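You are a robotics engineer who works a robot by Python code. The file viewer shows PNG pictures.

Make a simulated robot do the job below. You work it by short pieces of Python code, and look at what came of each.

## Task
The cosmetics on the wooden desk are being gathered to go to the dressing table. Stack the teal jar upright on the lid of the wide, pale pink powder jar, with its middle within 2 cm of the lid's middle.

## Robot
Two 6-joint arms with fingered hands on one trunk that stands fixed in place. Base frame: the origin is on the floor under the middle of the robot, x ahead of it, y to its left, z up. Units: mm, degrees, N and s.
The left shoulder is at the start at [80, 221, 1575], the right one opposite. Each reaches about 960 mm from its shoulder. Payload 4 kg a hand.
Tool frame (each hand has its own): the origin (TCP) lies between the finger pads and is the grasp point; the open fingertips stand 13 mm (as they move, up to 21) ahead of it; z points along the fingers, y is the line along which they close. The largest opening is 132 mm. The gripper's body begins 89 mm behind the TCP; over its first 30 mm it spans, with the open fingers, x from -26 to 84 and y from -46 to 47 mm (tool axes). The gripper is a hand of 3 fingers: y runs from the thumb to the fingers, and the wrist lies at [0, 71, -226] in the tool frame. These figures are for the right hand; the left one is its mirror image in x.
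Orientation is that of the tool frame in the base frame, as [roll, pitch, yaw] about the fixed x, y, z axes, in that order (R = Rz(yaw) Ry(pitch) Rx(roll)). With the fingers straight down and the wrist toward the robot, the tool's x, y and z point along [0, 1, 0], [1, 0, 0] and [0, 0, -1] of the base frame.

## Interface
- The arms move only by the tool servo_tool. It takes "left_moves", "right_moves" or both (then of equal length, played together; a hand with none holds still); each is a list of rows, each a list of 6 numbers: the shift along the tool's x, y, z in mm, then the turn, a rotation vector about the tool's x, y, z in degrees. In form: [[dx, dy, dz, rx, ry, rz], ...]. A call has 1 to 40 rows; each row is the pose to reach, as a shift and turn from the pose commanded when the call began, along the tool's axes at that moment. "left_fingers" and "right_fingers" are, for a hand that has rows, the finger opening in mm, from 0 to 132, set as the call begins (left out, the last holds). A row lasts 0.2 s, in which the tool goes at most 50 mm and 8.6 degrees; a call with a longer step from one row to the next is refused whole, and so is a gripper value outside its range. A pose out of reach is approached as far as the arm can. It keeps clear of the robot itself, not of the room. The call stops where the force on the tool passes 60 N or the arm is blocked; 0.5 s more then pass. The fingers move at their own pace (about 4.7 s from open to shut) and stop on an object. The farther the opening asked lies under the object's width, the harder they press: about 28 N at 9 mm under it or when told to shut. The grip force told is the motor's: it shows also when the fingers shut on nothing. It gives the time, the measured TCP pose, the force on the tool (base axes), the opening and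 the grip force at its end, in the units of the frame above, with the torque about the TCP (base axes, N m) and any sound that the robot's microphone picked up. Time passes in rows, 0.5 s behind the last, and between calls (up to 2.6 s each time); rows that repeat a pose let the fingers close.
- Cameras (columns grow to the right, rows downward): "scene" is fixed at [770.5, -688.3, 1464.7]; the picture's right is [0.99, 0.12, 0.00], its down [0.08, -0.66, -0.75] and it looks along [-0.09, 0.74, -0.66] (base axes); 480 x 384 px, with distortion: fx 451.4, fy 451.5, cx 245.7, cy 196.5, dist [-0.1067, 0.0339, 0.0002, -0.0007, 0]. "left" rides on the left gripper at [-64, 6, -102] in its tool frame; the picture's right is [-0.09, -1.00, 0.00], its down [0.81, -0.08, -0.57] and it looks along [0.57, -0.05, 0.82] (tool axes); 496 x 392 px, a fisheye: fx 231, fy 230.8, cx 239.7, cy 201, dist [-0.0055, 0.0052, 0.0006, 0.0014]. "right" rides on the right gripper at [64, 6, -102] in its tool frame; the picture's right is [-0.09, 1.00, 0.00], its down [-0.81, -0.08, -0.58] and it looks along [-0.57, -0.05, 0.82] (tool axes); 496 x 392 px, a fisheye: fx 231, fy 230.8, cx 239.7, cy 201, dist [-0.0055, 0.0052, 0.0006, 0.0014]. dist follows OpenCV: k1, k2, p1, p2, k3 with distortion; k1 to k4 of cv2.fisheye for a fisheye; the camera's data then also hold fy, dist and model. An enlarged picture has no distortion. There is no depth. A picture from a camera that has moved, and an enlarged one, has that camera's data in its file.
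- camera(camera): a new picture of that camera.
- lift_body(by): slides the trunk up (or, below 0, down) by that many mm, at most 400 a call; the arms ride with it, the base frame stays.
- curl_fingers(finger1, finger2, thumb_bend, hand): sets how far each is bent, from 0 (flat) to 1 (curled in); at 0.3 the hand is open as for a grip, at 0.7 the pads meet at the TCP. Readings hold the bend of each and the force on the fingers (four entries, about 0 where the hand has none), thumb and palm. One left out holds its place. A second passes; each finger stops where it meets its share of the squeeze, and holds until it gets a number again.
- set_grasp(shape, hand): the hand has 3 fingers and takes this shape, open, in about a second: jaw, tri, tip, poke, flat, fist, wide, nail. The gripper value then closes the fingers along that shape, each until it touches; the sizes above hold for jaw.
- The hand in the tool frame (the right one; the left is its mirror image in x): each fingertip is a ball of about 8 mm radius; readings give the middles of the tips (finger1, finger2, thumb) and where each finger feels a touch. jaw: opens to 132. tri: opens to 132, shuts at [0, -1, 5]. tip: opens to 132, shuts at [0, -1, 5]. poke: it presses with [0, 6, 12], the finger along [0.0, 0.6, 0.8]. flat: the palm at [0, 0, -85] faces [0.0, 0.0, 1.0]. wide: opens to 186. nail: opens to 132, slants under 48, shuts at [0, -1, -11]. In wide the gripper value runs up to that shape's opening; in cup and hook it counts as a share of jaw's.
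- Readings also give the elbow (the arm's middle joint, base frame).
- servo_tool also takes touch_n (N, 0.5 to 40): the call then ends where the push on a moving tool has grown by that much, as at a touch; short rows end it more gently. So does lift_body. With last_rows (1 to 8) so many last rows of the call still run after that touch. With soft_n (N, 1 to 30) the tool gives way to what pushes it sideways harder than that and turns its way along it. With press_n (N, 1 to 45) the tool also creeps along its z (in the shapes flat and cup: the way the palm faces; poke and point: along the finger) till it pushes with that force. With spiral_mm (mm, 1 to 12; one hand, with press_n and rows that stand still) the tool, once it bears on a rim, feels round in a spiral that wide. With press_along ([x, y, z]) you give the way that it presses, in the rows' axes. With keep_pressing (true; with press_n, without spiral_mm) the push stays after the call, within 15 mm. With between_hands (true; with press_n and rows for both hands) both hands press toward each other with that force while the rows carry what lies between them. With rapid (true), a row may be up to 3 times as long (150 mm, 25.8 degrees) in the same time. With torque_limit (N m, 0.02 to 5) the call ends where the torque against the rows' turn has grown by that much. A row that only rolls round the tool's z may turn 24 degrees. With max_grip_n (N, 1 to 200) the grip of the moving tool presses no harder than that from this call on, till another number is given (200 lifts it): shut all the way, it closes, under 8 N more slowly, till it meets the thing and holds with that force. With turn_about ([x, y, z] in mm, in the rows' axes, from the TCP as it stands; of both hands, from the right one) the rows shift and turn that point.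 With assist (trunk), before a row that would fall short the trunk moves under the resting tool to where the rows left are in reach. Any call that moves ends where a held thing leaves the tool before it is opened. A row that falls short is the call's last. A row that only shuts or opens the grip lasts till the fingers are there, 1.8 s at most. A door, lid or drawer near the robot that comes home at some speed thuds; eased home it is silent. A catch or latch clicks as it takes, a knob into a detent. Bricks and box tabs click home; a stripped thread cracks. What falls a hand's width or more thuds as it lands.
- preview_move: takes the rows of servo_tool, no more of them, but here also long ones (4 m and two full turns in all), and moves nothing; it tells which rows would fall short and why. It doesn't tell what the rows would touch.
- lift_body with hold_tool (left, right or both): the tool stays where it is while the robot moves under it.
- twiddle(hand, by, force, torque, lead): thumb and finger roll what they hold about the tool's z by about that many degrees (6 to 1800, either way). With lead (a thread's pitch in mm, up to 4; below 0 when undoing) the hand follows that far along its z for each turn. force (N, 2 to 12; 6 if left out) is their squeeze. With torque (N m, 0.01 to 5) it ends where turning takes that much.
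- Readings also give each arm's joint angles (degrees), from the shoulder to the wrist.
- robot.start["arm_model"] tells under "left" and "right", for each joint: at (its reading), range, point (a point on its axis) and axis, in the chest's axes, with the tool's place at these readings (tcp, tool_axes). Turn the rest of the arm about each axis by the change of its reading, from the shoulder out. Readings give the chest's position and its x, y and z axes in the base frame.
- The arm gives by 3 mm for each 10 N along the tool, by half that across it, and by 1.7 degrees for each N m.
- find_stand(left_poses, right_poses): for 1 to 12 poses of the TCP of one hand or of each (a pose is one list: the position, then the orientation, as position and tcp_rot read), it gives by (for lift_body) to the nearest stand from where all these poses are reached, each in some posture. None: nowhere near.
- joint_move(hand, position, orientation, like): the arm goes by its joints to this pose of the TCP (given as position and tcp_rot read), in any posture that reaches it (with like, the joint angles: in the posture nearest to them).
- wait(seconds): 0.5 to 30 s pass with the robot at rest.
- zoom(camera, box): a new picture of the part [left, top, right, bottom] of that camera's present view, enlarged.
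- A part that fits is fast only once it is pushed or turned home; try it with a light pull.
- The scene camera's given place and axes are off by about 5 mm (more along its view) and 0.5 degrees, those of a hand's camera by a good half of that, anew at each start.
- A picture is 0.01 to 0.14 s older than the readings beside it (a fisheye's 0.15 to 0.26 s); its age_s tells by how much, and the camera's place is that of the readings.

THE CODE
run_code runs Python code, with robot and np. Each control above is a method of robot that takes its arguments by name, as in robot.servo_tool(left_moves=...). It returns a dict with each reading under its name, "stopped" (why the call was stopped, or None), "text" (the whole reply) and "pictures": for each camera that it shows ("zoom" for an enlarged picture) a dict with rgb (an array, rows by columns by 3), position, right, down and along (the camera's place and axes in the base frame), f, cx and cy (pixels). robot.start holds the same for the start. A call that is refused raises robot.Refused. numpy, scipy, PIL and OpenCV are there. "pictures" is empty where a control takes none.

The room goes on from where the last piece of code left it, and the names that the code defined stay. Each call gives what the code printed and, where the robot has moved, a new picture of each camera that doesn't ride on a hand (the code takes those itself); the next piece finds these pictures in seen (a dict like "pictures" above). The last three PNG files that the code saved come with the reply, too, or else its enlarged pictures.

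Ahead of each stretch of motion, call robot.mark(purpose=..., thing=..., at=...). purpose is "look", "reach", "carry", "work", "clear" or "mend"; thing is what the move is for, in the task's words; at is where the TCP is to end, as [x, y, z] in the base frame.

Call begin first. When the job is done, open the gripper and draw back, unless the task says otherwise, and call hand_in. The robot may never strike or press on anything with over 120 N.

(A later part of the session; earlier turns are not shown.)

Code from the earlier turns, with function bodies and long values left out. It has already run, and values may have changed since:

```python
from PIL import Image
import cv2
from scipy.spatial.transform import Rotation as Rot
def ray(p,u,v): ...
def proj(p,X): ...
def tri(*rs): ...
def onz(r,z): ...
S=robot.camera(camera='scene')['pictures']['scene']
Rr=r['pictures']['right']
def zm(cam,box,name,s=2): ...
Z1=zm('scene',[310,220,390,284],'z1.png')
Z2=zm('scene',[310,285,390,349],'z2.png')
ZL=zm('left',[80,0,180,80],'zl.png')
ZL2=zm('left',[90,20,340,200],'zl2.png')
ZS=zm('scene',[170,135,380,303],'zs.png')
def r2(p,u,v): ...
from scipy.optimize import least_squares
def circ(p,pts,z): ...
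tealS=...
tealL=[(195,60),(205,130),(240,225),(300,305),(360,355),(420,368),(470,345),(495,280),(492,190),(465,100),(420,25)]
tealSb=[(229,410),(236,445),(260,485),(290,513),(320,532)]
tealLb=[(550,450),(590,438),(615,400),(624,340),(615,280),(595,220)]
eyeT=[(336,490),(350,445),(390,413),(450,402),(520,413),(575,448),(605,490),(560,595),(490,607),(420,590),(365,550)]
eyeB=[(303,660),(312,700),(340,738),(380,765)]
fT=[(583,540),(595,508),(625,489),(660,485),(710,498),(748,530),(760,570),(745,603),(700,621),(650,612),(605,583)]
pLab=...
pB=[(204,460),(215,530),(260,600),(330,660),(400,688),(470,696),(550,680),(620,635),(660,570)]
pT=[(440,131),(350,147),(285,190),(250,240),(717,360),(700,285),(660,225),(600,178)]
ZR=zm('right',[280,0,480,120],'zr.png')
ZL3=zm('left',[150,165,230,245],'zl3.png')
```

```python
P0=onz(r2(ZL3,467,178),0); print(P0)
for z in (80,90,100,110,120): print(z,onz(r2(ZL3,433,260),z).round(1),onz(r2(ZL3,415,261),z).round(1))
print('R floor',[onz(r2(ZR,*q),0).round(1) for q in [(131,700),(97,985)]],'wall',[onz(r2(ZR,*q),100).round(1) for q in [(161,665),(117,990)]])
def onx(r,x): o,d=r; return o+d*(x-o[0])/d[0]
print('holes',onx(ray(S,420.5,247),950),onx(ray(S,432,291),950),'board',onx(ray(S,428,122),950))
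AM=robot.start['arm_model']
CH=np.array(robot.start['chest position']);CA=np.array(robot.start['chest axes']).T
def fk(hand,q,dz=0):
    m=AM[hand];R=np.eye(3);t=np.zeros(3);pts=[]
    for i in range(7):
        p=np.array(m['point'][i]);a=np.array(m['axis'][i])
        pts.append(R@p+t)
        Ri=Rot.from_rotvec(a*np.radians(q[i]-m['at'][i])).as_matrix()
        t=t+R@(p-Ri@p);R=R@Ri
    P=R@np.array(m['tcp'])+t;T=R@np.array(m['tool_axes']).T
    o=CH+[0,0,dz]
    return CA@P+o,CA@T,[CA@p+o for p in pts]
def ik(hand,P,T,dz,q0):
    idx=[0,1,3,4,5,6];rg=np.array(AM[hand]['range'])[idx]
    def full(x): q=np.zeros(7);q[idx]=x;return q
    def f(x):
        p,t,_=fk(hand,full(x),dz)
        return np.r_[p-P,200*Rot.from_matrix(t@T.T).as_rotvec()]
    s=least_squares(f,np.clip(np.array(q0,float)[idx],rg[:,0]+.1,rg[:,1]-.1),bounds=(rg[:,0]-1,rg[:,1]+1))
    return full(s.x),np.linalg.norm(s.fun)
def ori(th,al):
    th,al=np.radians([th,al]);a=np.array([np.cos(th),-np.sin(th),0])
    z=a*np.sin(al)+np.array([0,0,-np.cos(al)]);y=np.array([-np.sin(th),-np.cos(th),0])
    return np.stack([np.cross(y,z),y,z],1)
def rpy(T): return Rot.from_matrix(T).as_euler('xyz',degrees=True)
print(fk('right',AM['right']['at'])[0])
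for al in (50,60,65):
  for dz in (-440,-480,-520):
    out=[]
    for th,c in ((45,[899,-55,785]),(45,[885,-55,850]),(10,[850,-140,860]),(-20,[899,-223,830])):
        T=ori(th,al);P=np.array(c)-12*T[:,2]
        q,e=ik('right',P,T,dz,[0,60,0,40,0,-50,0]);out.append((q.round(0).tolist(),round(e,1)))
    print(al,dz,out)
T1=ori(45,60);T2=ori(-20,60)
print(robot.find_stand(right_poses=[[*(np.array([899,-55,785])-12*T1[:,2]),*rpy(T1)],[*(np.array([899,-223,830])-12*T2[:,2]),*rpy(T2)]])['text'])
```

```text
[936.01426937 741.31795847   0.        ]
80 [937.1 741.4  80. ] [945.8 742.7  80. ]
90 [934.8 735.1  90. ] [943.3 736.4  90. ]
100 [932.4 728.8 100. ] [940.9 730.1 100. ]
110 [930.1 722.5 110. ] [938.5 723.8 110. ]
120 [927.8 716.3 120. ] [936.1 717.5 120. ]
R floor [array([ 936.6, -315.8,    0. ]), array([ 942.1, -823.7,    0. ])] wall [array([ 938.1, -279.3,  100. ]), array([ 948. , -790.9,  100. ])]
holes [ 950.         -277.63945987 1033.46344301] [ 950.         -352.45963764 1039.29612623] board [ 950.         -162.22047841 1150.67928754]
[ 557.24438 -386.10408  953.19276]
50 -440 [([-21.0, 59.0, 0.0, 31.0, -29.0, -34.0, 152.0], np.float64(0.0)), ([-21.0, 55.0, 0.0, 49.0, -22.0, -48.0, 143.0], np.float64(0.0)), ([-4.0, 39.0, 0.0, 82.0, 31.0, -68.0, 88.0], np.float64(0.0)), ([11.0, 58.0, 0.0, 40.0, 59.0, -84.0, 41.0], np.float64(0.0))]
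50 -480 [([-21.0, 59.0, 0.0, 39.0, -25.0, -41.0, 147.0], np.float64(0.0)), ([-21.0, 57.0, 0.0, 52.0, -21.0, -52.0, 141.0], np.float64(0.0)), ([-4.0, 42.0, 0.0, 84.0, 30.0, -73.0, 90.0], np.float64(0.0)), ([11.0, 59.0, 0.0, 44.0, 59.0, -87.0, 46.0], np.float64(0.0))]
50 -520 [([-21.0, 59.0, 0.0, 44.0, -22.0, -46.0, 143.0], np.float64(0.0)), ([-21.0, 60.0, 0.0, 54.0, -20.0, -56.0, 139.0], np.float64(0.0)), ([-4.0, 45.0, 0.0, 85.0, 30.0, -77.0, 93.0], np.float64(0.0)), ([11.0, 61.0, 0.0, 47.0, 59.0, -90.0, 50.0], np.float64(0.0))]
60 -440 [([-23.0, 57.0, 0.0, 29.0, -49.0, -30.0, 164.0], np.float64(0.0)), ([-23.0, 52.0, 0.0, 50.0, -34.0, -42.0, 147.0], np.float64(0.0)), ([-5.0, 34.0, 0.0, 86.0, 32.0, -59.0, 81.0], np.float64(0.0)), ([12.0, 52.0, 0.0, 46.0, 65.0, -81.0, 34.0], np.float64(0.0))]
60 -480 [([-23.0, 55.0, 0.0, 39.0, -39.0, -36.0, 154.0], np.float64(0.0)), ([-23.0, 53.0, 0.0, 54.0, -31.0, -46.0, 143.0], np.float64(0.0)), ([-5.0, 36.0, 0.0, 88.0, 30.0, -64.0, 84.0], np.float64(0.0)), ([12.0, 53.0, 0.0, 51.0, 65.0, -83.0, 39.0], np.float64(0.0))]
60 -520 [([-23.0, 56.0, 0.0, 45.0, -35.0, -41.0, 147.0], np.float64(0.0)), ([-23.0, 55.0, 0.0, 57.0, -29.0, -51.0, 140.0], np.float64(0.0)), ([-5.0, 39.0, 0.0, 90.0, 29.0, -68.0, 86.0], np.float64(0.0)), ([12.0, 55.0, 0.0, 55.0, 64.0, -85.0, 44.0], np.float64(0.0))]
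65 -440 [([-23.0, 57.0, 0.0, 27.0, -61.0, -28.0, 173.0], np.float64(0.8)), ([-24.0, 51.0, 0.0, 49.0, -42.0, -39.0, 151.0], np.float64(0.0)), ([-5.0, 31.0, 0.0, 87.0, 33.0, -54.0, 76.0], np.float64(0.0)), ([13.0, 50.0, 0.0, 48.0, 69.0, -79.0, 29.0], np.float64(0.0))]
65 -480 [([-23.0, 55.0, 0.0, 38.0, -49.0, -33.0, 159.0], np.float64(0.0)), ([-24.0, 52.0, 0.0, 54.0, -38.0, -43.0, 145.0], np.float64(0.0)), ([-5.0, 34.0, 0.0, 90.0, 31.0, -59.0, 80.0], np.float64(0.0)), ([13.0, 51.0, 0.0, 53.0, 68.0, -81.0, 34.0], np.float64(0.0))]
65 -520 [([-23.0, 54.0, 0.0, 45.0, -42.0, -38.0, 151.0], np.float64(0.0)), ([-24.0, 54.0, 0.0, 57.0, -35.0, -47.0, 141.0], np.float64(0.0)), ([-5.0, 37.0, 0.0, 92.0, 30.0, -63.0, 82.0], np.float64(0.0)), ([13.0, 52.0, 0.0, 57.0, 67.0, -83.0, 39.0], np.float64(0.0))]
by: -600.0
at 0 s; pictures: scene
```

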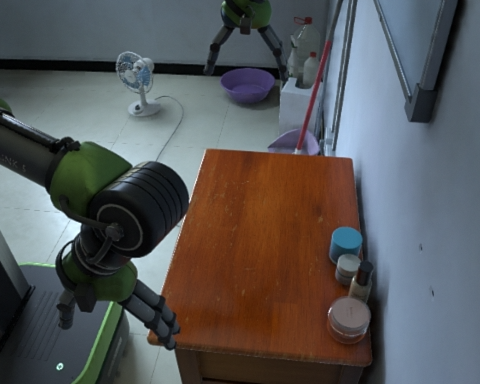

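```python
st=robot.start
def pose(s,h): return np.array(s[h+'_position'],float),Rot.from_euler('xyz',s[h+'_tcp_rot'],degrees=True).as_matrix()
def rows(base,poses):
    P0,T0=base
    return [[*(T0.T@(P-P0)).round(2).tolist(),*Rot.from_matrix(T0.T@T).as_rotvec(degrees=True).round(3).tolist()] for P,T in poses]
def ease(n): s=np.arange(1,n+1)/n; return (1-np.cos(np.pi*s))/2
def steps(base,ps):
    a=[base]+ps
    return max(np.linalg.norm(a[i+1][0]-a[i][0]) for i in range(len(ps))),max(np.degrees(Rot.from_matrix(a[i+1][1]@a[i][1].T).magnitude()) for i in range(len(ps)))
bR=pose(st,'right');bL=pose(st,'left')
N=22
W1=np.array([715,-150,975.])
pR=[(bR[0]+(W1-bR[0])*s,ori(-90+100*s,42*s)) for s in ease(N)]
qL0=np.array(AM['left']['at']);qL1=np.array([25,54,0,24,5,-108,8.])
off=bL[0]-fk('left',qL0)[0]
pL=[]
for s in ease(N):
    P,T,pts=fk('left',qL0+(qL1-qL0)*s);pL.append((P+off,T))
print('left end',pL[-1][0],[p.round(0) for p in pts])
print(steps(bR,pR),steps(bL,pL))
q=AM['right']['at']
for P,T in pR[::3]:
    q,e=ik('right',P,T,0,q);print(q.round(0),round(e,1),fk('right',q)[2][5].round(0))
for dz in (-100,-200,-300,-400):
    q,e=ik('right',*pR[-1],dz,q);print(dz,q.round(0),round(e,1),fk('right',q,dz)[2][3].round(0))
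rR=rows(bR,pR);rL=rows(bL,pL)
print(robot.preview_move(left_moves=rL,right_moves=rR)['text'])
```

```text
left end [ 649.92622192  474.76039667 1039.88563348] [array([  81.,  222., 1679.]), array([  82.,  222., 1576.]), array([ 164.,  260., 1509.]), array([ 377.,  359., 1386.]), array([ 466.,  401., 1326.]), array([ 673.,  497., 1278.]), array([ 644.,  477., 1217.])]
(np.float64(20.206393033430572), np.float64(7.717130200945907)) (np.float64(26.300070653053034), np.float64(2.4500388917060145))
[  17.   36.    0.   40.  -11. -115.  -18.] 0.0 [ 632. -387. 1177.]
[  17.   39.    0.   35.   -4. -114.  -10.] 0.0 [ 641. -391. 1178.]
[  17.   42.    0.   30.   12. -111.    3.] 0.0 [ 646. -395. 1179.]
[  17.   36.    0.   40.   31. -107.   20.] 0.0 [ 631. -384. 1176.]
[ 13.  26.   0.  56.  46. -92.  38.] 0.0 [ 598. -343. 1167.]
[  7.  19.   0.  65.  51. -70.  51.] 0.0 [ 570. -277. 1156.]
[ -0.  16.   0.  67.  49. -51.  60.] 0.0 [ 557. -217. 1146.]
[ -3.  16.   0.  67.  47. -44.  64.] 0.0 [ 554. -193. 1143.]
-100 [ -3.  14.   0.  85.  37. -57.  79.] 0.0 [ 211. -213. 1122.]
-200 [ -3.  17.   0.  98.  33. -70.  89.] 0.0 [ 230. -212. 1029.]
-300 [ -3.  24.   0. 106.  31. -83.  97.] 0.0 [ 270. -209.  949.]
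-400 [ -3.  34.   0. 110.  31. -95. 104.] 0.0 [ 324. -206.  887.]
every row is in reach
left fingertips at the last pose, as now bent (base frame): [[714.0, 507.0, 1049.0], [701.0, 527.0, 1048.0], [584.0, 436.0, 1025.0]]
right fingertips at the last pose, as now bent (base frame): [[712.0, -225.0, 980.0], [694.0, -222.0, 964.0], [728.0, -77.0, 973.0]]
at 0 s; pictures: scene
```

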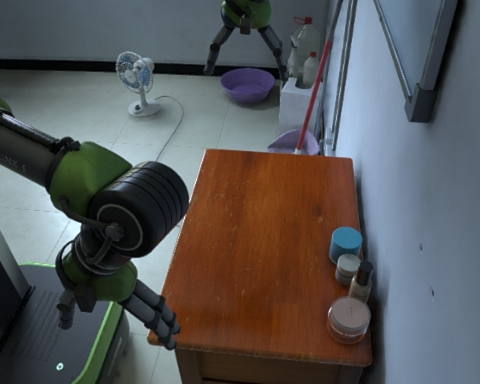

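```python
W1=np.array([745,-130,975.])
pR=[(bR[0]+(W1-bR[0])*s,ori(-90+100*s,42*s)) for s in ease(N)]
rR=rows(bR,pR)
pv=robot.preview_move(left_moves=rL,right_moves=rR)['text'];print(pv)
assert 'every row is in reach' in pv
robot.mark(purpose='reach',thing='teal jar',at=W1.tolist())
st=robot.servo_tool(left_moves=rL,right_moves=rR,right_fingers=74)
print(st['text'])
C1=robot.camera(camera='right')['pictures']['right']
Image.fromarray(C1['rgb']).resize((992,784),Image.BICUBIC).save('r.png')
CL=robot.camera(camera='left')['pictures']['left']
Image.fromarray(CL['rgb']).resize((992,784),Image.BICUBIC).save('l.png')
```

```text
every row is in reach
left fingertips at the last pose, as now bent (base frame): [[714.0, 507.0, 1049.0], [701.0, 527.0, 1048.0], [584.0, 436.0, 1025.0]]
right fingertips at the last pose, as now bent (base frame): [[742.0, -205.0, 980.0], [724.0, -202.0, 964.0], [758.0, -57.0, 973.0]]
t: 5.0
left_position: [648.1, 477.5, 1038.5]
left_tcp_rot: [170.6, 1.0, 122.7]
left_ft_force: [-0.3, 0.0, -0.1]
left_ft_torque: [0.01, -0.02, 0.04]
left_grip_width: 132.0
left_grip_force: 0.1
left_shape: jaw
left_bend: [0.3, 0.3, 0.3]
left_finger forces: [0.0, 0.0, 0.0, 0.0, 0.1, 0.1]
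left_fingertips: [[-11.7, 75.1, 5.9], [11.4, 74.2, 4.8], [0.7, -75.0, 4.2]]
left_joint angles: [25.1, 53.1, 0.0, 25.5, 5.0, -108.6, 7.7]
left_elbow: [374.1, 357.7, 1379.0]
right_position: [744.2, -129.2, 973.8]
right_tcp_rot: [179.9, -41.7, -9.9]
right_ft_force: [0.4, -0.4, -0.4]
right_ft_torque: [-0.02, -0.02, 0.01]
right_grip_width: 74.1
right_grip_force: 0.1
right_shape: jaw
right_bend: [0.48, 0.48, 0.48]
right_finger forces: [0.0, 0.1, 0.1, 0.0, 0.1, 0.0]
right_fingertips: [[11.4, 44.9, 5.0], [-11.9, 44.9, 5.3], [-0.1, -45.8, 4.2]]
right_joint angles: [-5.3, 21.3, 0.0, 59.0, 47.3, -41.6, 64.0]
right_elbow: [250.4, -208.6, 1240.2]
left joints allow a turn about the tool's z of: [180.0, -160.0]
right joints allow a turn about the tool's z of: [40.0, -290.0]
trunk travel left (down, up): [-828.0, 12.0]
chest position: [4.5, 2.1, 1573.9]
chest axes: [[1.0, 0.0, -0.0035], [0.0, 1.0, -0.0009], [0.0035, 0.0009, 1.0]]
at 5 s; pictures: scene, r.png, l.png
```

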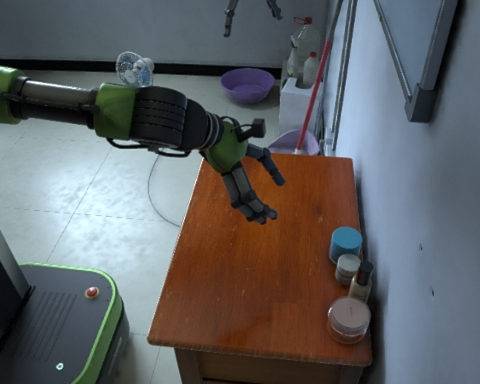

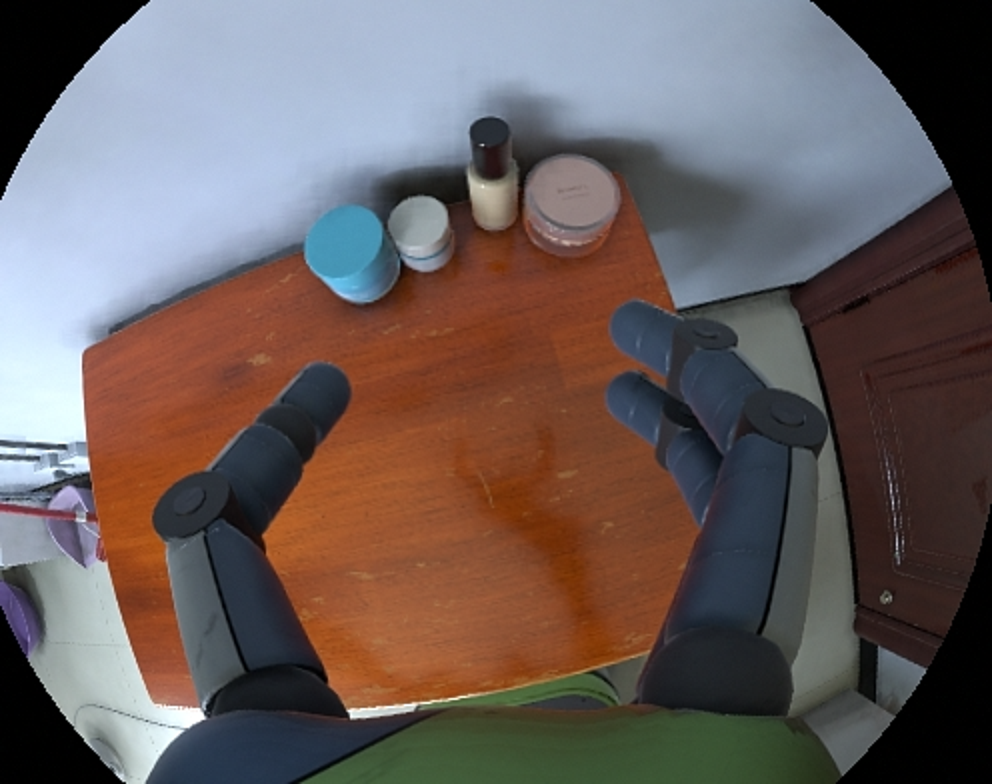

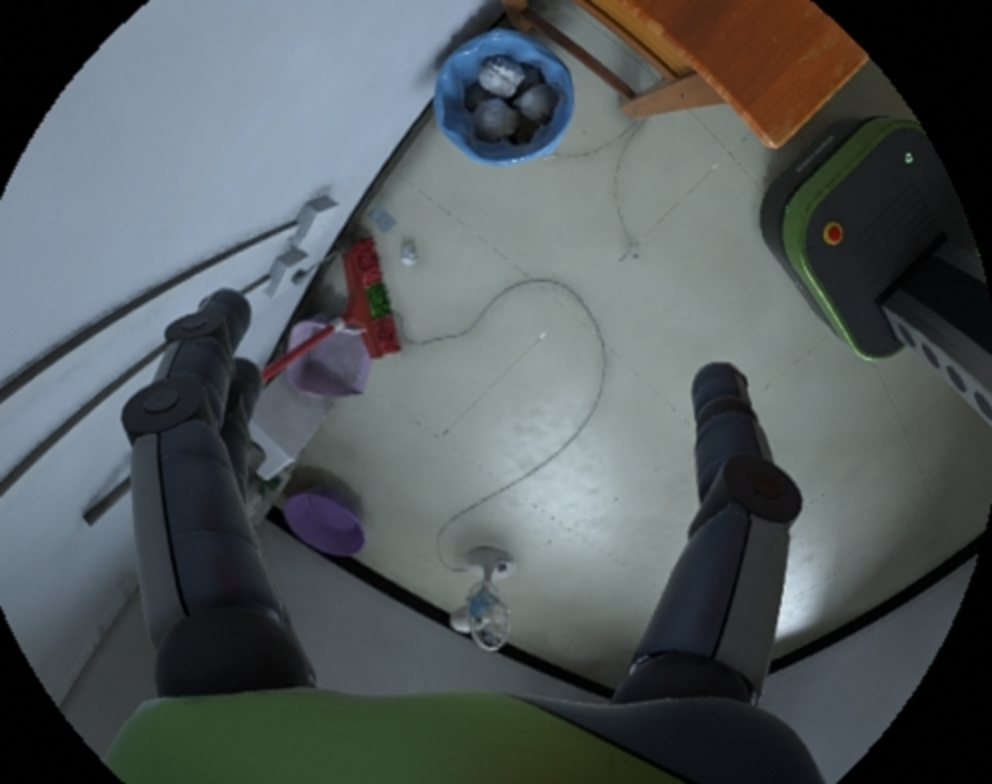

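```python
A1=zm('right',[145,82,235,172],'a1.png')
A2=zm('right',[225,50,315,140],'a2.png')
Pt,Tt=pose(st,'right')
def intool(p,u,v,x):
    o,d=ray(p,u,v);o=Tt.T@(o-Pt);d=Tt.T@d;return (o+d*(x-o[0])/d[0]).round(1)
print('f1 tip',intool(C1,636/2,326/2,11.4),'dip',intool(C1,708/2,334/2,21),'pip',intool(C1,787/2,417/2,23))
print('f2 tip',intool(C1,628/2,394/2,-11.9))
print('th tip',intool(C1,326/2,386/2,0),'pip',intool(C1,192/2,503/2,12))
print('bin',onz(ray(CL,252,48),300))
```

```text
f1 tip [11.4 42.   2.3] dip [ 21.   50.4 -21.8] pip [ 23.   50.6 -53.5]
f2 tip [-11.9  42.4   5.1]
th tip [  0.  -43.3   3.2] pip [ 12.  -52.3 -53.2]
bin [791.17571492 421.92309262 300.        ]
at 5 s; pictures: a1.png, a2.png
```

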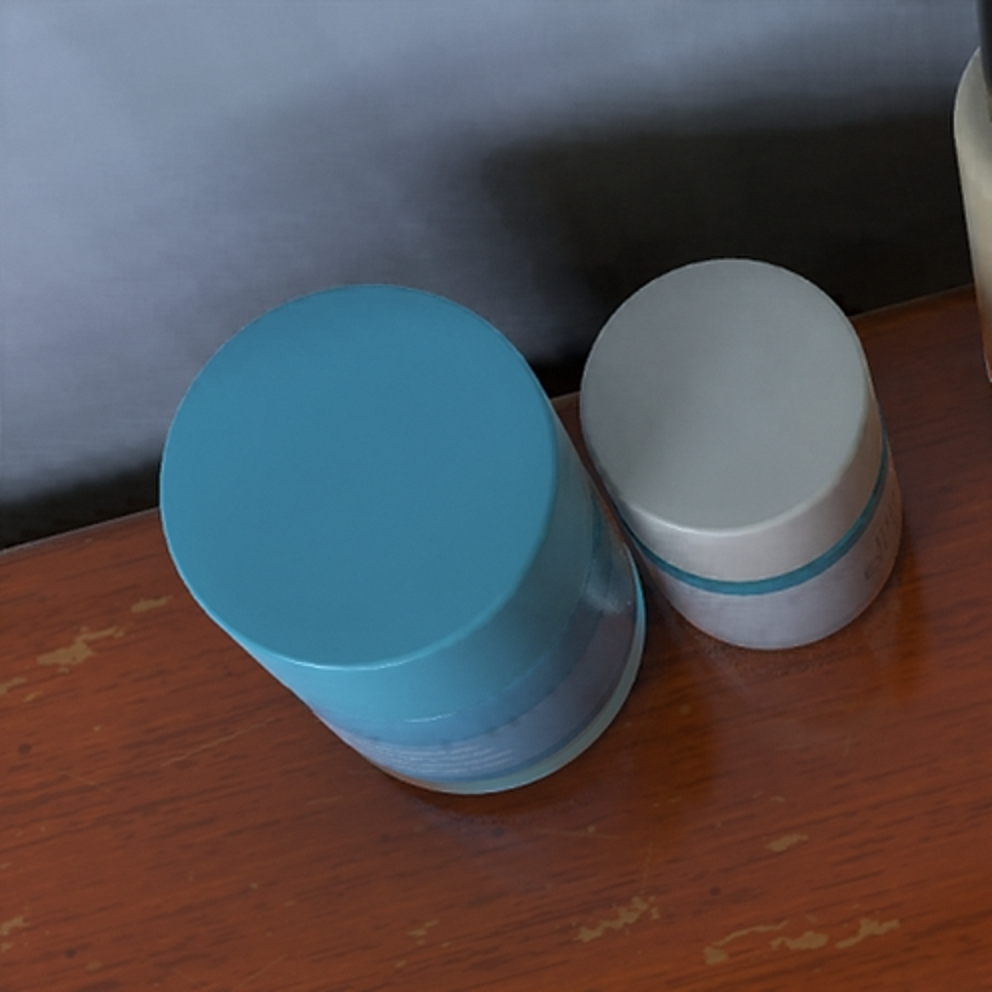

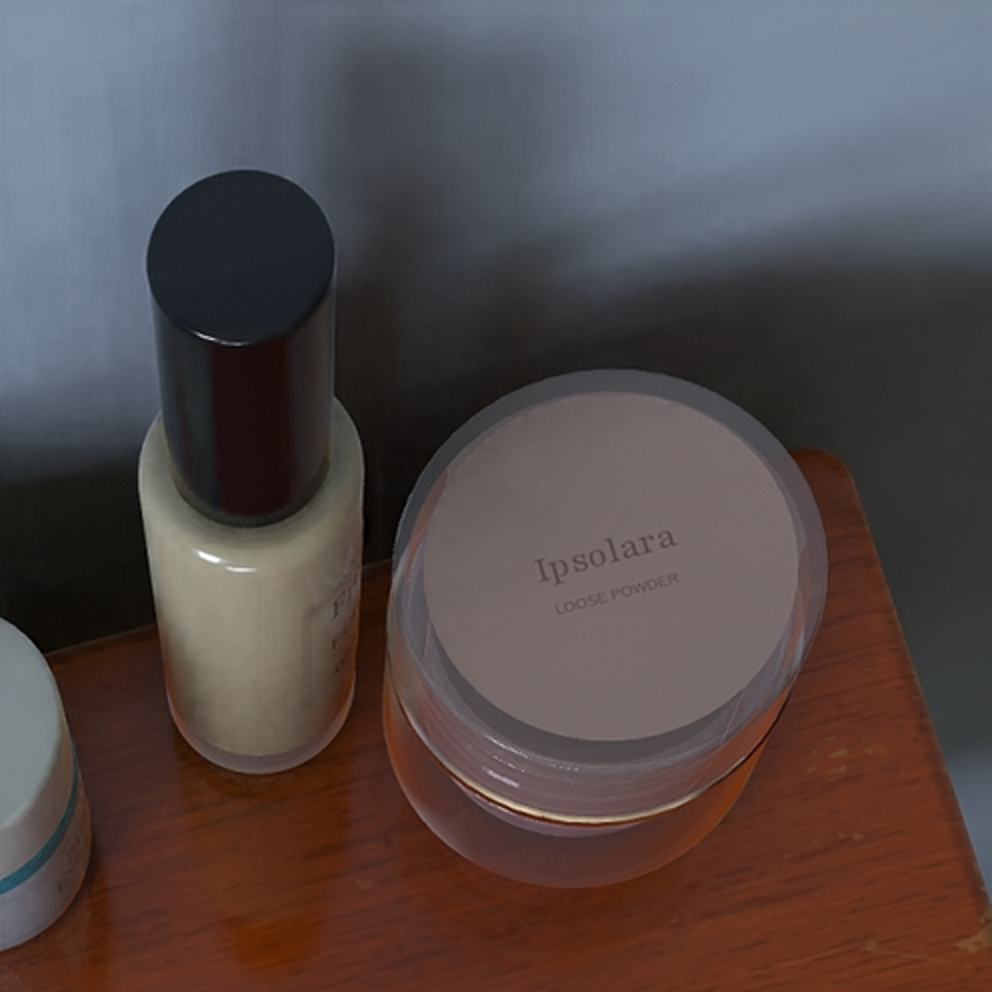

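```python
tT=[(161,490),(180,405),(235,335),(300,297),(370,284),(440,298),(505,343),(545,400),(557,460),(540,545),(490,615),(420,655),(340,667),(260,650),(195,595),(168,540)]
tB=[(420,786),(480,794),(540,778),(600,738),(635,680),(646,620)]
eT=[(580,400),(595,340),(640,290),(690,265),(740,258),(800,278),(845,320),(868,390),(850,460),(790,515),(715,531),(650,513),(600,465)]
eB=[(700,630),(760,650),(820,638),(870,600),(898,550)]
fT2=[(147,260),(165,207),(205,177),(245,170),(295,187),(325,222),(334,265),(315,315),(240,346),(175,320)]
fB=[(180,733),(210,762),(255,774),(300,765),(335,738),(352,700)]
pL2=[(424,560),(445,480),(510,418),(600,392),(690,408),(760,465),(798,560),(780,650),(720,715),(615,741),(520,720),(450,655)]
pB2=[(385,720),(405,780),(460,845),(520,878),(585,887),(660,868),(720,825),(760,760)]
for z in (746,750,754): print('base',z,circ(A1,tB,z),circ(A1,eB,z),circ(A2,fB,z),circ(A2,pB2,z),'edge',onz(r2(A1,0,551),z).round(1),onz(r2(A2,390,561),z).round(1))
for z in (790,795,800,805,810): print(z,'teal',circ(A1,tT,z),'eye',circ(A1,eT,z),'pow',circ(A2,pL2,z))
for z in (850,855,860,865): print(z,circ(A2,fT2,z))
robot.mark(purpose='reach',thing='teal jar',at=[745,-130,885])
st=robot.lift_body(by=-400,hold_tool='right');print(st['text'])
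```

```text
base 746 (array([899.1, -54.7,  30.2]), np.float64(0.19)) (array([ 904.2, -110. ,   23.2]), np.float64(0.21)) (array([ 919.8, -172.3,   18.4]), np.float64(0.09)) (array([ 899.3, -230.8,   36.9]), np.float64(0.49)) edge [937.2  27.7 746. ] [ 938.1 -203.4  746. ]
base 750 (array([897. , -55.6,  29.9]), np.float64(0.19)) (array([ 902.1, -110.3,   22.9]), np.float64(0.2)) (array([ 917.6, -171.9,   18.2]), np.float64(0.09)) (array([ 897.3, -229.7,   36.5]), np.float64(0.49)) edge [934.8  25.9 750. ] [ 935.7 -202.6  750. ]
base 754 (array([895. , -56.5,  29.5]), np.float64(0.19)) (array([ 900. , -110.6,   22.6]), np.float64(0.2)) (array([ 915.3, -171.4,   18. ]), np.float64(0.09)) (array([ 895.2, -228.5,   36.1]), np.float64(0.48)) edge [932.3  24.  754. ] [ 933.2 -201.7  754. ]
790 teal (array([906.8, -51.1,  31.9]), np.float64(0.51)) eye (array([ 904. , -110.4,   22.6]), np.float64(0.42)) pow (array([ 899.7, -230.1,   32. ]), np.float64(0.88))
795 teal (array([903.8, -52.4,  31.3]), np.float64(0.5)) eye (array([ 901. , -110.7,   22.2]), np.float64(0.41)) pow (array([ 896.7, -228.5,   31.4]), np.float64(0.87))
800 teal (array([900.8, -53.8,  30.8]), np.float64(0.49)) eye (array([ 898. , -111.1,   21.9]), np.float64(0.4)) pow (array([ 893.8, -226.9,   30.9]), np.float64(0.85))
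805 teal (array([897.8, -55.1,  30.3]), np.float64(0.48)) eye (array([ 895. , -111.4,   21.5]), np.float64(0.4)) pow (array([ 890.9, -225.3,   30.4]), np.float64(0.84))
810 teal (array([894.7, -56.4,  29.8]), np.float64(0.48)) eye (array([ 892.1, -111.8,   21.1]), np.float64(0.39)) pow (array([ 888. , -223.6,   29.9]), np.float64(0.83))
850 (array([ 924.1, -173.1,   13.4]), np.float64(0.61))
855 (array([ 919.9, -172.3,   13.2]), np.float64(0.6))
860 (array([ 915.8, -171.4,   12.9]), np.float64(0.58))
865 (array([ 911.7, -170.6,   12.6]), np.float64(0.57))
t: 11.7
left_position: [646.9, 478.1, 640.8]
left_tcp_rot: [170.6, 1.0, 122.7]
left_ft_force: [-0.1, 0.0, 0.2]
left_ft_torque: [-0.01, 0.01, 0.0]
left_grip_width: 132.0
left_grip_force: 0.0
left_shape: jaw
left_bend: [0.3, 0.3, 0.3]
left_finger forces: [0.1, 0.0, 0.0, 0.1, 0.1, 0.0]
left_fingertips: [[-11.7, 75.1, 5.9], [11.4, 74.2, 4.8], [0.7, -75.0, 4.2]]
left_joint angles: [25.1, 53.5, 0.0, 24.9, 5.0, -108.3, 7.7]
left_elbow: [371.0, 359.4, 984.2]
right_position: [743.9, -128.0, 975.8]
right_tcp_rot: [179.9, -41.7, -9.9]
right_ft_force: [-0.5, -1.3, -0.2]
right_ft_torque: [-0.05, -0.01, 0.0]
right_grip_width: 74.1
right_grip_force: 0.0
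right_shape: jaw
right_bend: [0.48, 0.48, 0.48]
right_finger forces: [0.0, 0.0, 0.0, 0.1, 0.0, 0.0]
right_fingertips: [[11.4, 44.9, 5.0], [-11.9, 44.9, 5.3], [-0.1, -45.8, 4.2]]
right_joint angles: [-5.4, 37.7, 0.0, 103.7, 29.1, -91.8, 104.0]
right_elbow: [337.0, -196.6, 902.3]
trunk travel left (down, up): [-428.0, 412.0]
chest position: [3.4, 1.2, 1176.1]
chest axes: [[1.0, 0.0, -0.0036], [0.0, 1.0, -0.0009], [0.0036, 0.0009, 1.0]]
at 12 s; pictures: scene
```

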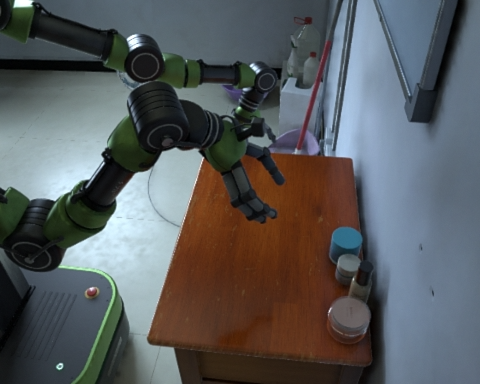

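```python
DZ=750
obj={'eye':[(902,-110.3,22.8,750,793)],'bottle':[(917.6,-172,18.2,750,822),(917.6,-172,13,822,858)],'powder':[(897,-229.5,36.5,750,794)],'teal':[(897,-55.5,30,750,806)]}
WALL=946
def spheres(w):
    out=[];h=w/2+8;pip=52+(w-74)*.3
    for x,sg in ((12,1),(-12,1),(0,-1)):
        ch=np.array([[x,sg*h,5,8],[x,sg*(h+7),-22,10.5],[x,sg*pip,-53,12.5],[x,sg*33,-95,14]])
        for a,b in zip(ch[:-1],ch[1:]):
            for s in np.linspace(0,1,6): out.append(a+(b-a)*s)
    out+= [[0,0,-125,48],[66,6,-104,26],[0,71,-226,75]]
    return np.array(out,float)
def clear(P,T,w,names=('eye','bottle','powder')):
    s=spheres(w);X=P+s[:,:3]@T.T;r=s[:,3]
    o={'wall':(WALL-X[:,0]-r).min(),'desk':(X[:,2]-r-DZ).min()}
    for n in names:
        d=[]
        for cx,cy,R,z0,z1 in obj[n]:
            dr=np.hypot(X[:,0]-cx,X[:,1]-cy)-R;dz=X[:,2]-z1
            d.append((np.where((dr>0)&(dz>0),np.hypot(dr,dz),np.maximum(dr,dz))-r).min())
        o[n]=min(d)
    return {k:round(float(v),1) for k,v in o.items()}
for al in (50,55,60):
    for th in (40,45,50,55):
        T=ori(th,al);P=np.array([897,-55.5,785])-5*T[:,2]
        q,e=ik('right',P,T,-490,[0,60,0,40,-20,-50,120])
        print(al,th,clear(P,T,74),clear(P,T,60)['eye'],q.round(0))
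for th in (0,-10,-20,-30,-40):
    T=ori(th,55);P=np.array([897,-229.5,829])-5*T[:,2]
    q,e=ik('right',P,T,-490,[0,60,0,40,50,-80,40])
    print(th,clear(P,T,76),clear(P,T,60),q.round(0))
```

```text
50 40 {'wall': 12.1, 'desk': 17.8, 'eye': 1.2, 'bottle': 62.4, 'powder': 92.0} 0.6 [-19.  55.   0.  46. -15. -42. 136.]
50 45 {'wall': 9.2, 'desk': 17.8, 'eye': 5.2, 'bottle': 65.9, 'powder': 94.7} 3.9 [-20.  59.   0.  39. -24. -41. 146.]
50 50 {'wall': 6.5, 'desk': 17.8, 'eye': 9.1, 'bottle': 69.6, 'powder': 97.8} 7.3 [-21.  63.   0.  30. -33. -40. 157.]
50 55 {'wall': 4.1, 'desk': 17.8, 'eye': 13.0, 'bottle': 73.5, 'powder': 101.0} 10.7 [-22.  72.   0.  13. -45. -36. 173.]
55 40 {'wall': 12.1, 'desk': 17.2, 'eye': 2.1, 'bottle': 63.1, 'powder': 92.7} 1.6 [-20.  53.   0.  47. -21. -39. 137.]
55 45 {'wall': 9.2, 'desk': 17.2, 'eye': 6.0, 'bottle': 66.7, 'powder': 95.4} 4.8 [-21.  57.   0.  40. -31. -39. 148.]
55 50 {'wall': 6.5, 'desk': 17.2, 'eye': 9.9, 'bottle': 70.4, 'powder': 98.5} 8.2 [-22.  62.   0.  30. -41. -38. 161.]
55 55 {'wall': 4.1, 'desk': 17.2, 'eye': 13.8, 'bottle': 74.3, 'powder': 101.8} 11.5 [-23.  68.   0.  19. -50. -37. 173.]
60 40 {'wall': 12.1, 'desk': 16.6, 'eye': 3.1, 'bottle': 64.0, 'powder': 93.3} 2.5 [-21.  52.   0.  47. -28. -36. 140.]
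60 45 {'wall': 9.2, 'desk': 16.6, 'eye': 7.0, 'bottle': 67.6, 'powder': 96.2} 5.8 [-22.  56.   0.  40. -38. -36. 152.]
60 50 {'wall': 6.5, 'desk': 16.6, 'eye': 10.8, 'bottle': 71.3, 'powder': 99.3} 9.1 [-23.  61.   0.  29. -50. -36. 166.]
60 55 {'wall': 4.1, 'desk': 16.6, 'eye': 14.7, 'bottle': 75.2, 'powder': 102.6} 12.4 [-24.  64.   0.  23. -55. -38. 173.]
0 {'wall': 34.1, 'desk': 61.2, 'eye': 54.1, 'bottle': 0.8, 'powder': 19.1} {'wall': 34.1, 'desk': 61.2, 'eye': 60.7, 'bottle': 4.3, 'powder': 17.3} [  7.  48.   0.  66.  49. -71.  63.]
-10 {'wall': 26.2, 'desk': 61.2, 'eye': 55.4, 'bottle': 6.7, 'powder': 19.1} {'wall': 27.6, 'desk': 61.2, 'eye': 61.8, 'bottle': 9.1, 'powder': 17.3} [ 10.  51.   0.  58.  57. -78.  53.]
-20 {'wall': 18.8, 'desk': 61.2, 'eye': 58.5, 'bottle': 14.0, 'powder': 19.1} {'wall': 21.5, 'desk': 61.2, 'eye': 64.2, 'bottle': 14.9, 'powder': 17.3} [ 12.  57.   0.  47.  62. -85.  42.]
-30 {'wall': 12.0, 'desk': 61.2, 'eye': 63.1, 'bottle': 21.7, 'powder': 19.1} {'wall': 16.0, 'desk': 61.2, 'eye': 67.9, 'bottle': 21.3, 'powder': 17.3} [ 14.  69.   0.  23.  64. -90.  27.]
-40 {'wall': 6.2, 'desk': 61.2, 'eye': 68.9, 'bottle': 29.3, 'powder': 19.1} {'wall': 11.3, 'desk': 61.2, 'eye': 72.5, 'bottle': 27.7, 'powder': 17.3} [ 14.  74.   0.  12.  63. -93.  16.]
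at 12 s; pictures: none, as the robot has not moved
```

```python
TH,AL=44,55
TG=ori(TH,AL);PG=np.array([897,-55.5,785])-5*TG[:,2]
PRE=PG-60*TG[:,2]
robot.mark(purpose='reach',thing='teal jar',at=PRE.round(1).tolist())
st=robot.lift_body(by=-90)
b=pose(st,'right');print(b[0],st['left_position'],st['stopped'])
ps=[(b[0]+(PRE-b[0])*s,ori(10+(TH-10)*s,42+(AL-42)*s)) for s in ease(12)]
q=st['right_joint angles'];ok=True
for P,T in ps:
    c=clear(P,T,74,('eye','teal'));q,e=ik('right',P,T,-490,q);print(c,q.round(0));ok&=min(c.values())>8
rr=rows(b,ps);pv=robot.preview_move(right_moves=rr)['text'];print(pv,steps(b,ps))
if ok and 'every row is in reach' in pv:
    st=robot.servo_tool(right_moves=rr);print(st['text'])
    C2=robot.camera(camera='right')['pictures']['right']
    Image.fromarray(C2['rgb']).resize((992,784),Image.BICUBIC).save('r.png')
    B1=zm('right',[150,60,350,260],'b1.png')
```

```text
[ 743.5 -128.8  885.8] [646.4, 477.6, 551.3] None
{'wall': 181.0, 'desk': 115.0, 'eye': 144.6, 'teal': 127.4} [ -6.  38.   0. 103.  28. -91. 104.]
{'wall': 173.9, 'desk': 111.7, 'eye': 138.0, 'teal': 119.1} [ -7.  37.   0. 102.  26. -88. 105.]
{'wall': 162.6, 'desk': 106.6, 'eye': 128.0, 'teal': 106.2} [ -9.  37.   0. 100.  22. -85. 106.]
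{'wall': 148.1, 'desk': 99.9, 'eye': 116.2, 'teal': 90.0} [-11.  38.   0.  98.  17. -80. 108.]
{'wall': 131.1, 'desk': 92.1, 'eye': 104.4, 'teal': 72.3} [-14.  38.   0.  94.  11. -75. 112.]
{'wall': 113.1, 'desk': 83.7, 'eye': 94.6, 'teal': 55.4} [-17.  40.   0.  89.   4. -69. 116.]
{'wall': 95.3, 'desk': 75.4, 'eye': 88.5, 'teal': 41.5} [-19.  42.   0.  82.  -3. -63. 121.]
{'wall': 78.8, 'desk': 67.6, 'eye': 77.8, 'teal': 32.2} [-21.  44.   0.  75. -10. -59. 127.]
{'wall': 64.7, 'desk': 61.0, 'eye': 70.2, 'teal': 28.2} [-23.  47.   0.  68. -17. -55. 133.]
{'wall': 54.0, 'desk': 55.9, 'eye': 65.9, 'teal': 28.4} [-24.  49.   0.  62. -23. -52. 139.]
{'wall': 47.4, 'desk': 52.7, 'eye': 64.0, 'teal': 30.2} [-25.  51.   0.  57. -27. -50. 143.]
{'wall': 45.1, 'desk': 51.6, 'eye': 63.5, 'teal': 31.0} [-25.  52.   0.  55. -28. -49. 144.]
every row is in reach
right fingertips at the last pose, as now bent (base frame): [[835.0, -60.0, 829.0], [825.0, -50.0, 810.0], [893.0, 11.0, 820.0]] (np.float64(22.21493480820466), np.float64(4.71043007409531))
t: 16.4
left_position: [648.3, 476.7, 549.8]
left_tcp_rot: [170.6, 1.0, 122.7]
left_ft_force: [-0.2, 0.8, -0.5]
left_ft_torque: [-0.01, 0.0, 0.01]
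left_grip_width: 132.0
left_grip_force: 0.1
left_shape: jaw
left_bend: [0.3, 0.3, 0.3]
left_finger forces: [0.1, 0.1, 0.1, 0.0, 0.0, 0.1]
left_fingertips: [[-11.7, 75.1, 5.9], [11.4, 74.2, 4.8], [0.7, -75.0, 4.2]]
left_joint angles: [25.1, 53.5, 0.0, 24.9, 5.0, -108.3, 7.7]
left_elbow: [375.4, 357.8, 893.0]
right_position: [859.6, -18.3, 822.1]
right_tcp_rot: [-179.8, -55.1, -44.0]
right_ft_force: [-0.4, -0.2, 0.1]
right_ft_torque: [0.02, 0.0, 0.03]
right_grip_width: 74.1
right_grip_force: 0.1
right_shape: jaw
right_bend: [0.48, 0.48, 0.48]
right_finger forces: [0.0, 0.0, 0.0, 0.0, 0.1, 0.0]
right_fingertips: [[11.4, 44.9, 5.0], [-11.9, 44.9, 5.3], [-0.1, -45.8, 4.2]]
right_joint angles: [-25.1, 51.9, 0.0, 56.1, -28.1, -49.2, 144.1]
right_elbow: [370.0, -86.3, 884.8]
right joints allow a turn about the tool's z of: [10.0, -70.0]
trunk travel left (down, up): [-338.0, 502.0]
chest position: [4.3, 2.5, 1084.4]
chest axes: [[1.0, 0.0, -0.0038], [0.0, 1.0, -0.0015], [0.0038, 0.0015, 1.0]]
at 16 s; pictures: scene, r.png, b1.png
```

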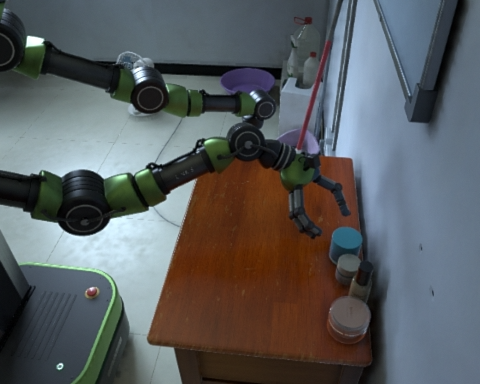

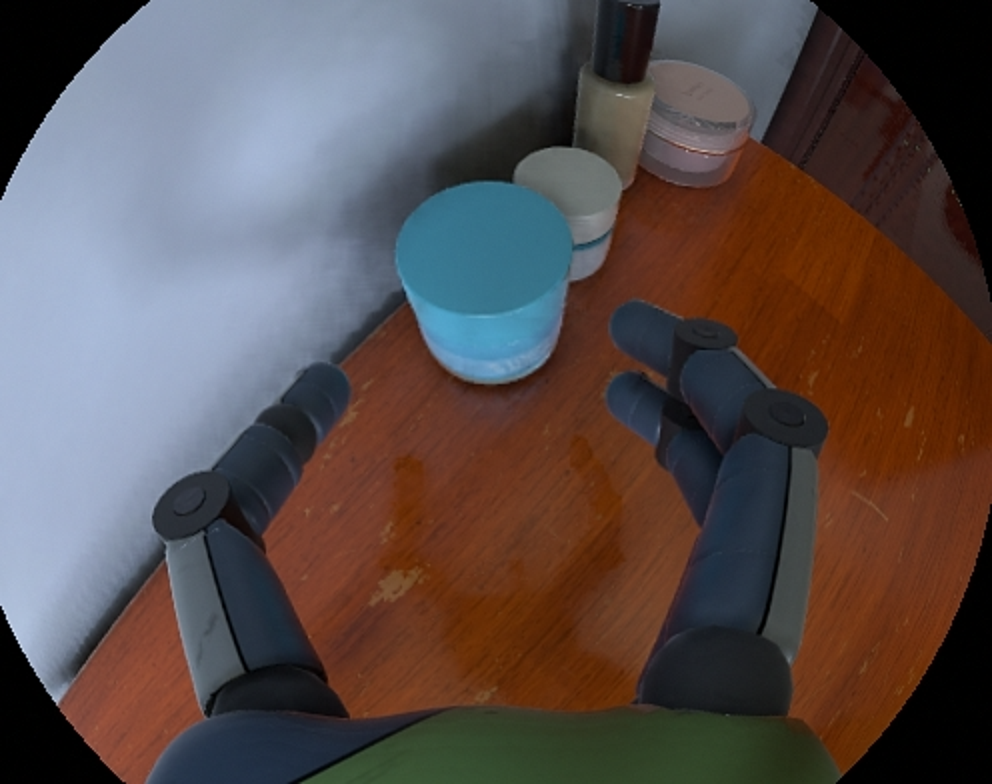

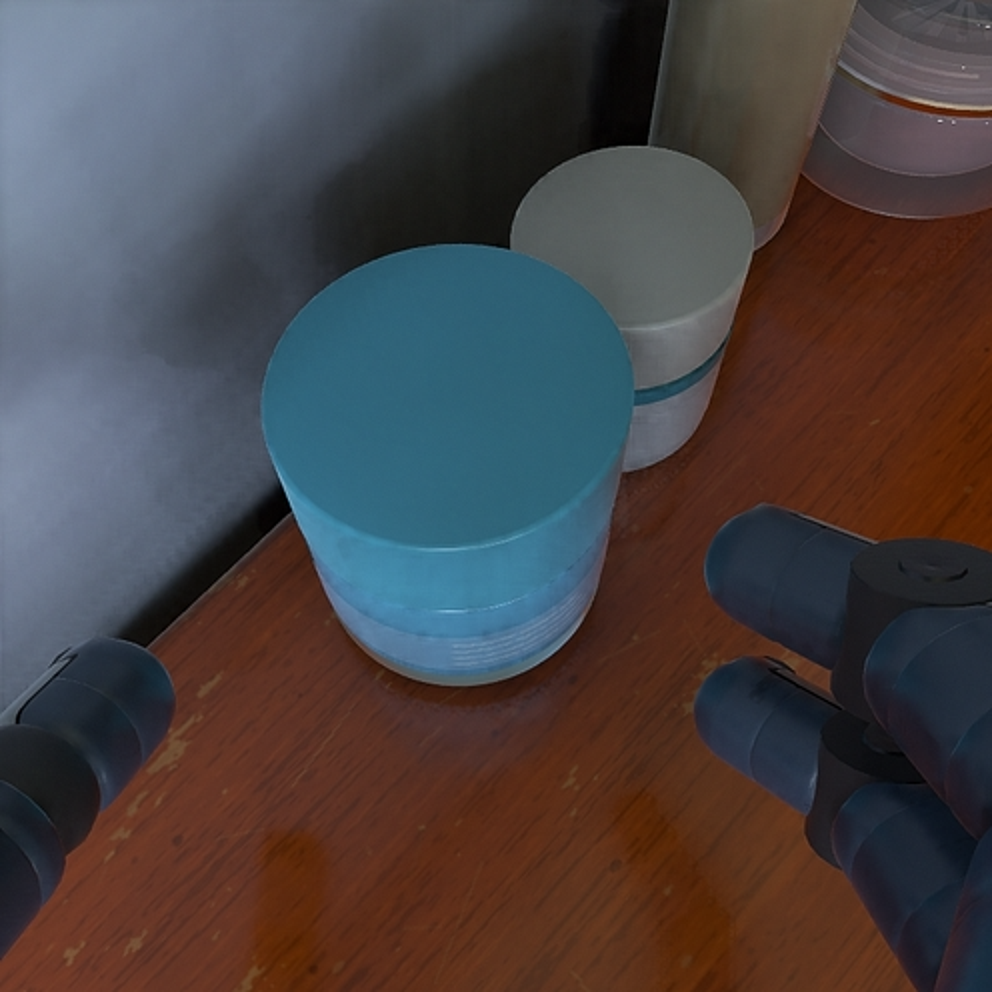

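```python
tT3=[(261,405),(275,347),(320,293),(385,256),(460,243),(530,257),(590,297),(625,345),(635,395),(615,460),(555,518),(440,549),(350,527),(285,470)]
tB3=[(350,635),(395,672),(455,686),(510,678),(560,647),(590,608)]
eT3=[(511,235),(525,197),(570,160),(635,146),(700,163),(742,200),(753,240),(730,290),(680,320),(635,328)]
for z in (746,750,754): print(z,circ(B1,tB3,z),circ(A1,tB,z),onz(r2(B1,150,645),z).round(1),onz(r2(B1,290,515),z).round(1))
for z in (802,806,810): print(z,circ(B1,tT3,z),circ(A1,tT,z))
for z in (790,793,796): print(z,circ(B1,eT3,z),circ(A1,eT,z))
Pt,Tt=pose(st,'right')
im=cv2.resize(B1['rgb'],None,fx=2,fy=2,interpolation=cv2.INTER_CUBIC)
for t in st['right_fingertips']:
    X=Pt+Tt@np.array(t);u=proj(B1,X)[0]*2+.5;rad=8*B1['f']*2/((X-B1['position'])@B1['along'])
    cv2.circle(im,tuple(u.round().astype(int).tolist()),int(rad),(255,255,0),1)
Image.fromarray(im).save('o.png')
```

```text
746 (array([900.1, -62.5,  31.1]), np.float64(0.17)) (array([899.1, -54.7,  30.2]), np.float64(0.19)) [ 9.394e+02 -1.000e-01  7.460e+02] [939.4 -44.9 746. ]
750 (array([898.4, -61. ,  30.4]), np.float64(0.17)) (array([897. , -55.6,  29.9]), np.float64(0.19)) [9.368e+02 1.000e-01 7.500e+02] [936.8 -43.7 750. ]
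754 (array([896.7, -59.4,  29.8]), np.float64(0.16)) (array([895. , -56.5,  29.5]), np.float64(0.19)) [9.343e+02 3.000e-01 7.540e+02] [934.3 -42.5 754. ]
802 (array([901.5, -64. ,  31.9]), np.float64(0.77)) (array([899.6, -54.3,  30.6]), np.float64(0.49))
806 (array([899. , -61.7,  30.9]), np.float64(0.75)) (array([897.2, -55.4,  30.2]), np.float64(0.48))
810 (array([896.5, -59.4,  30. ]), np.float64(0.72)) (array([894.7, -56.4,  29.8]), np.float64(0.48))
790 (array([ 905.7, -121.3,   23.6]), np.float64(0.24)) (array([ 904. , -110.4,   22.6]), np.float64(0.42))
793 (array([ 903.9, -118.5,   23.1]), np.float64(0.24)) (array([ 902.2, -110.6,   22.4]), np.float64(0.41))
796 (array([ 902.1, -115.7,   22.6]), np.float64(0.23)) (array([ 900.4, -110.8,   22.2]), np.float64(0.41))
at 16 s; pictures: o.png
```

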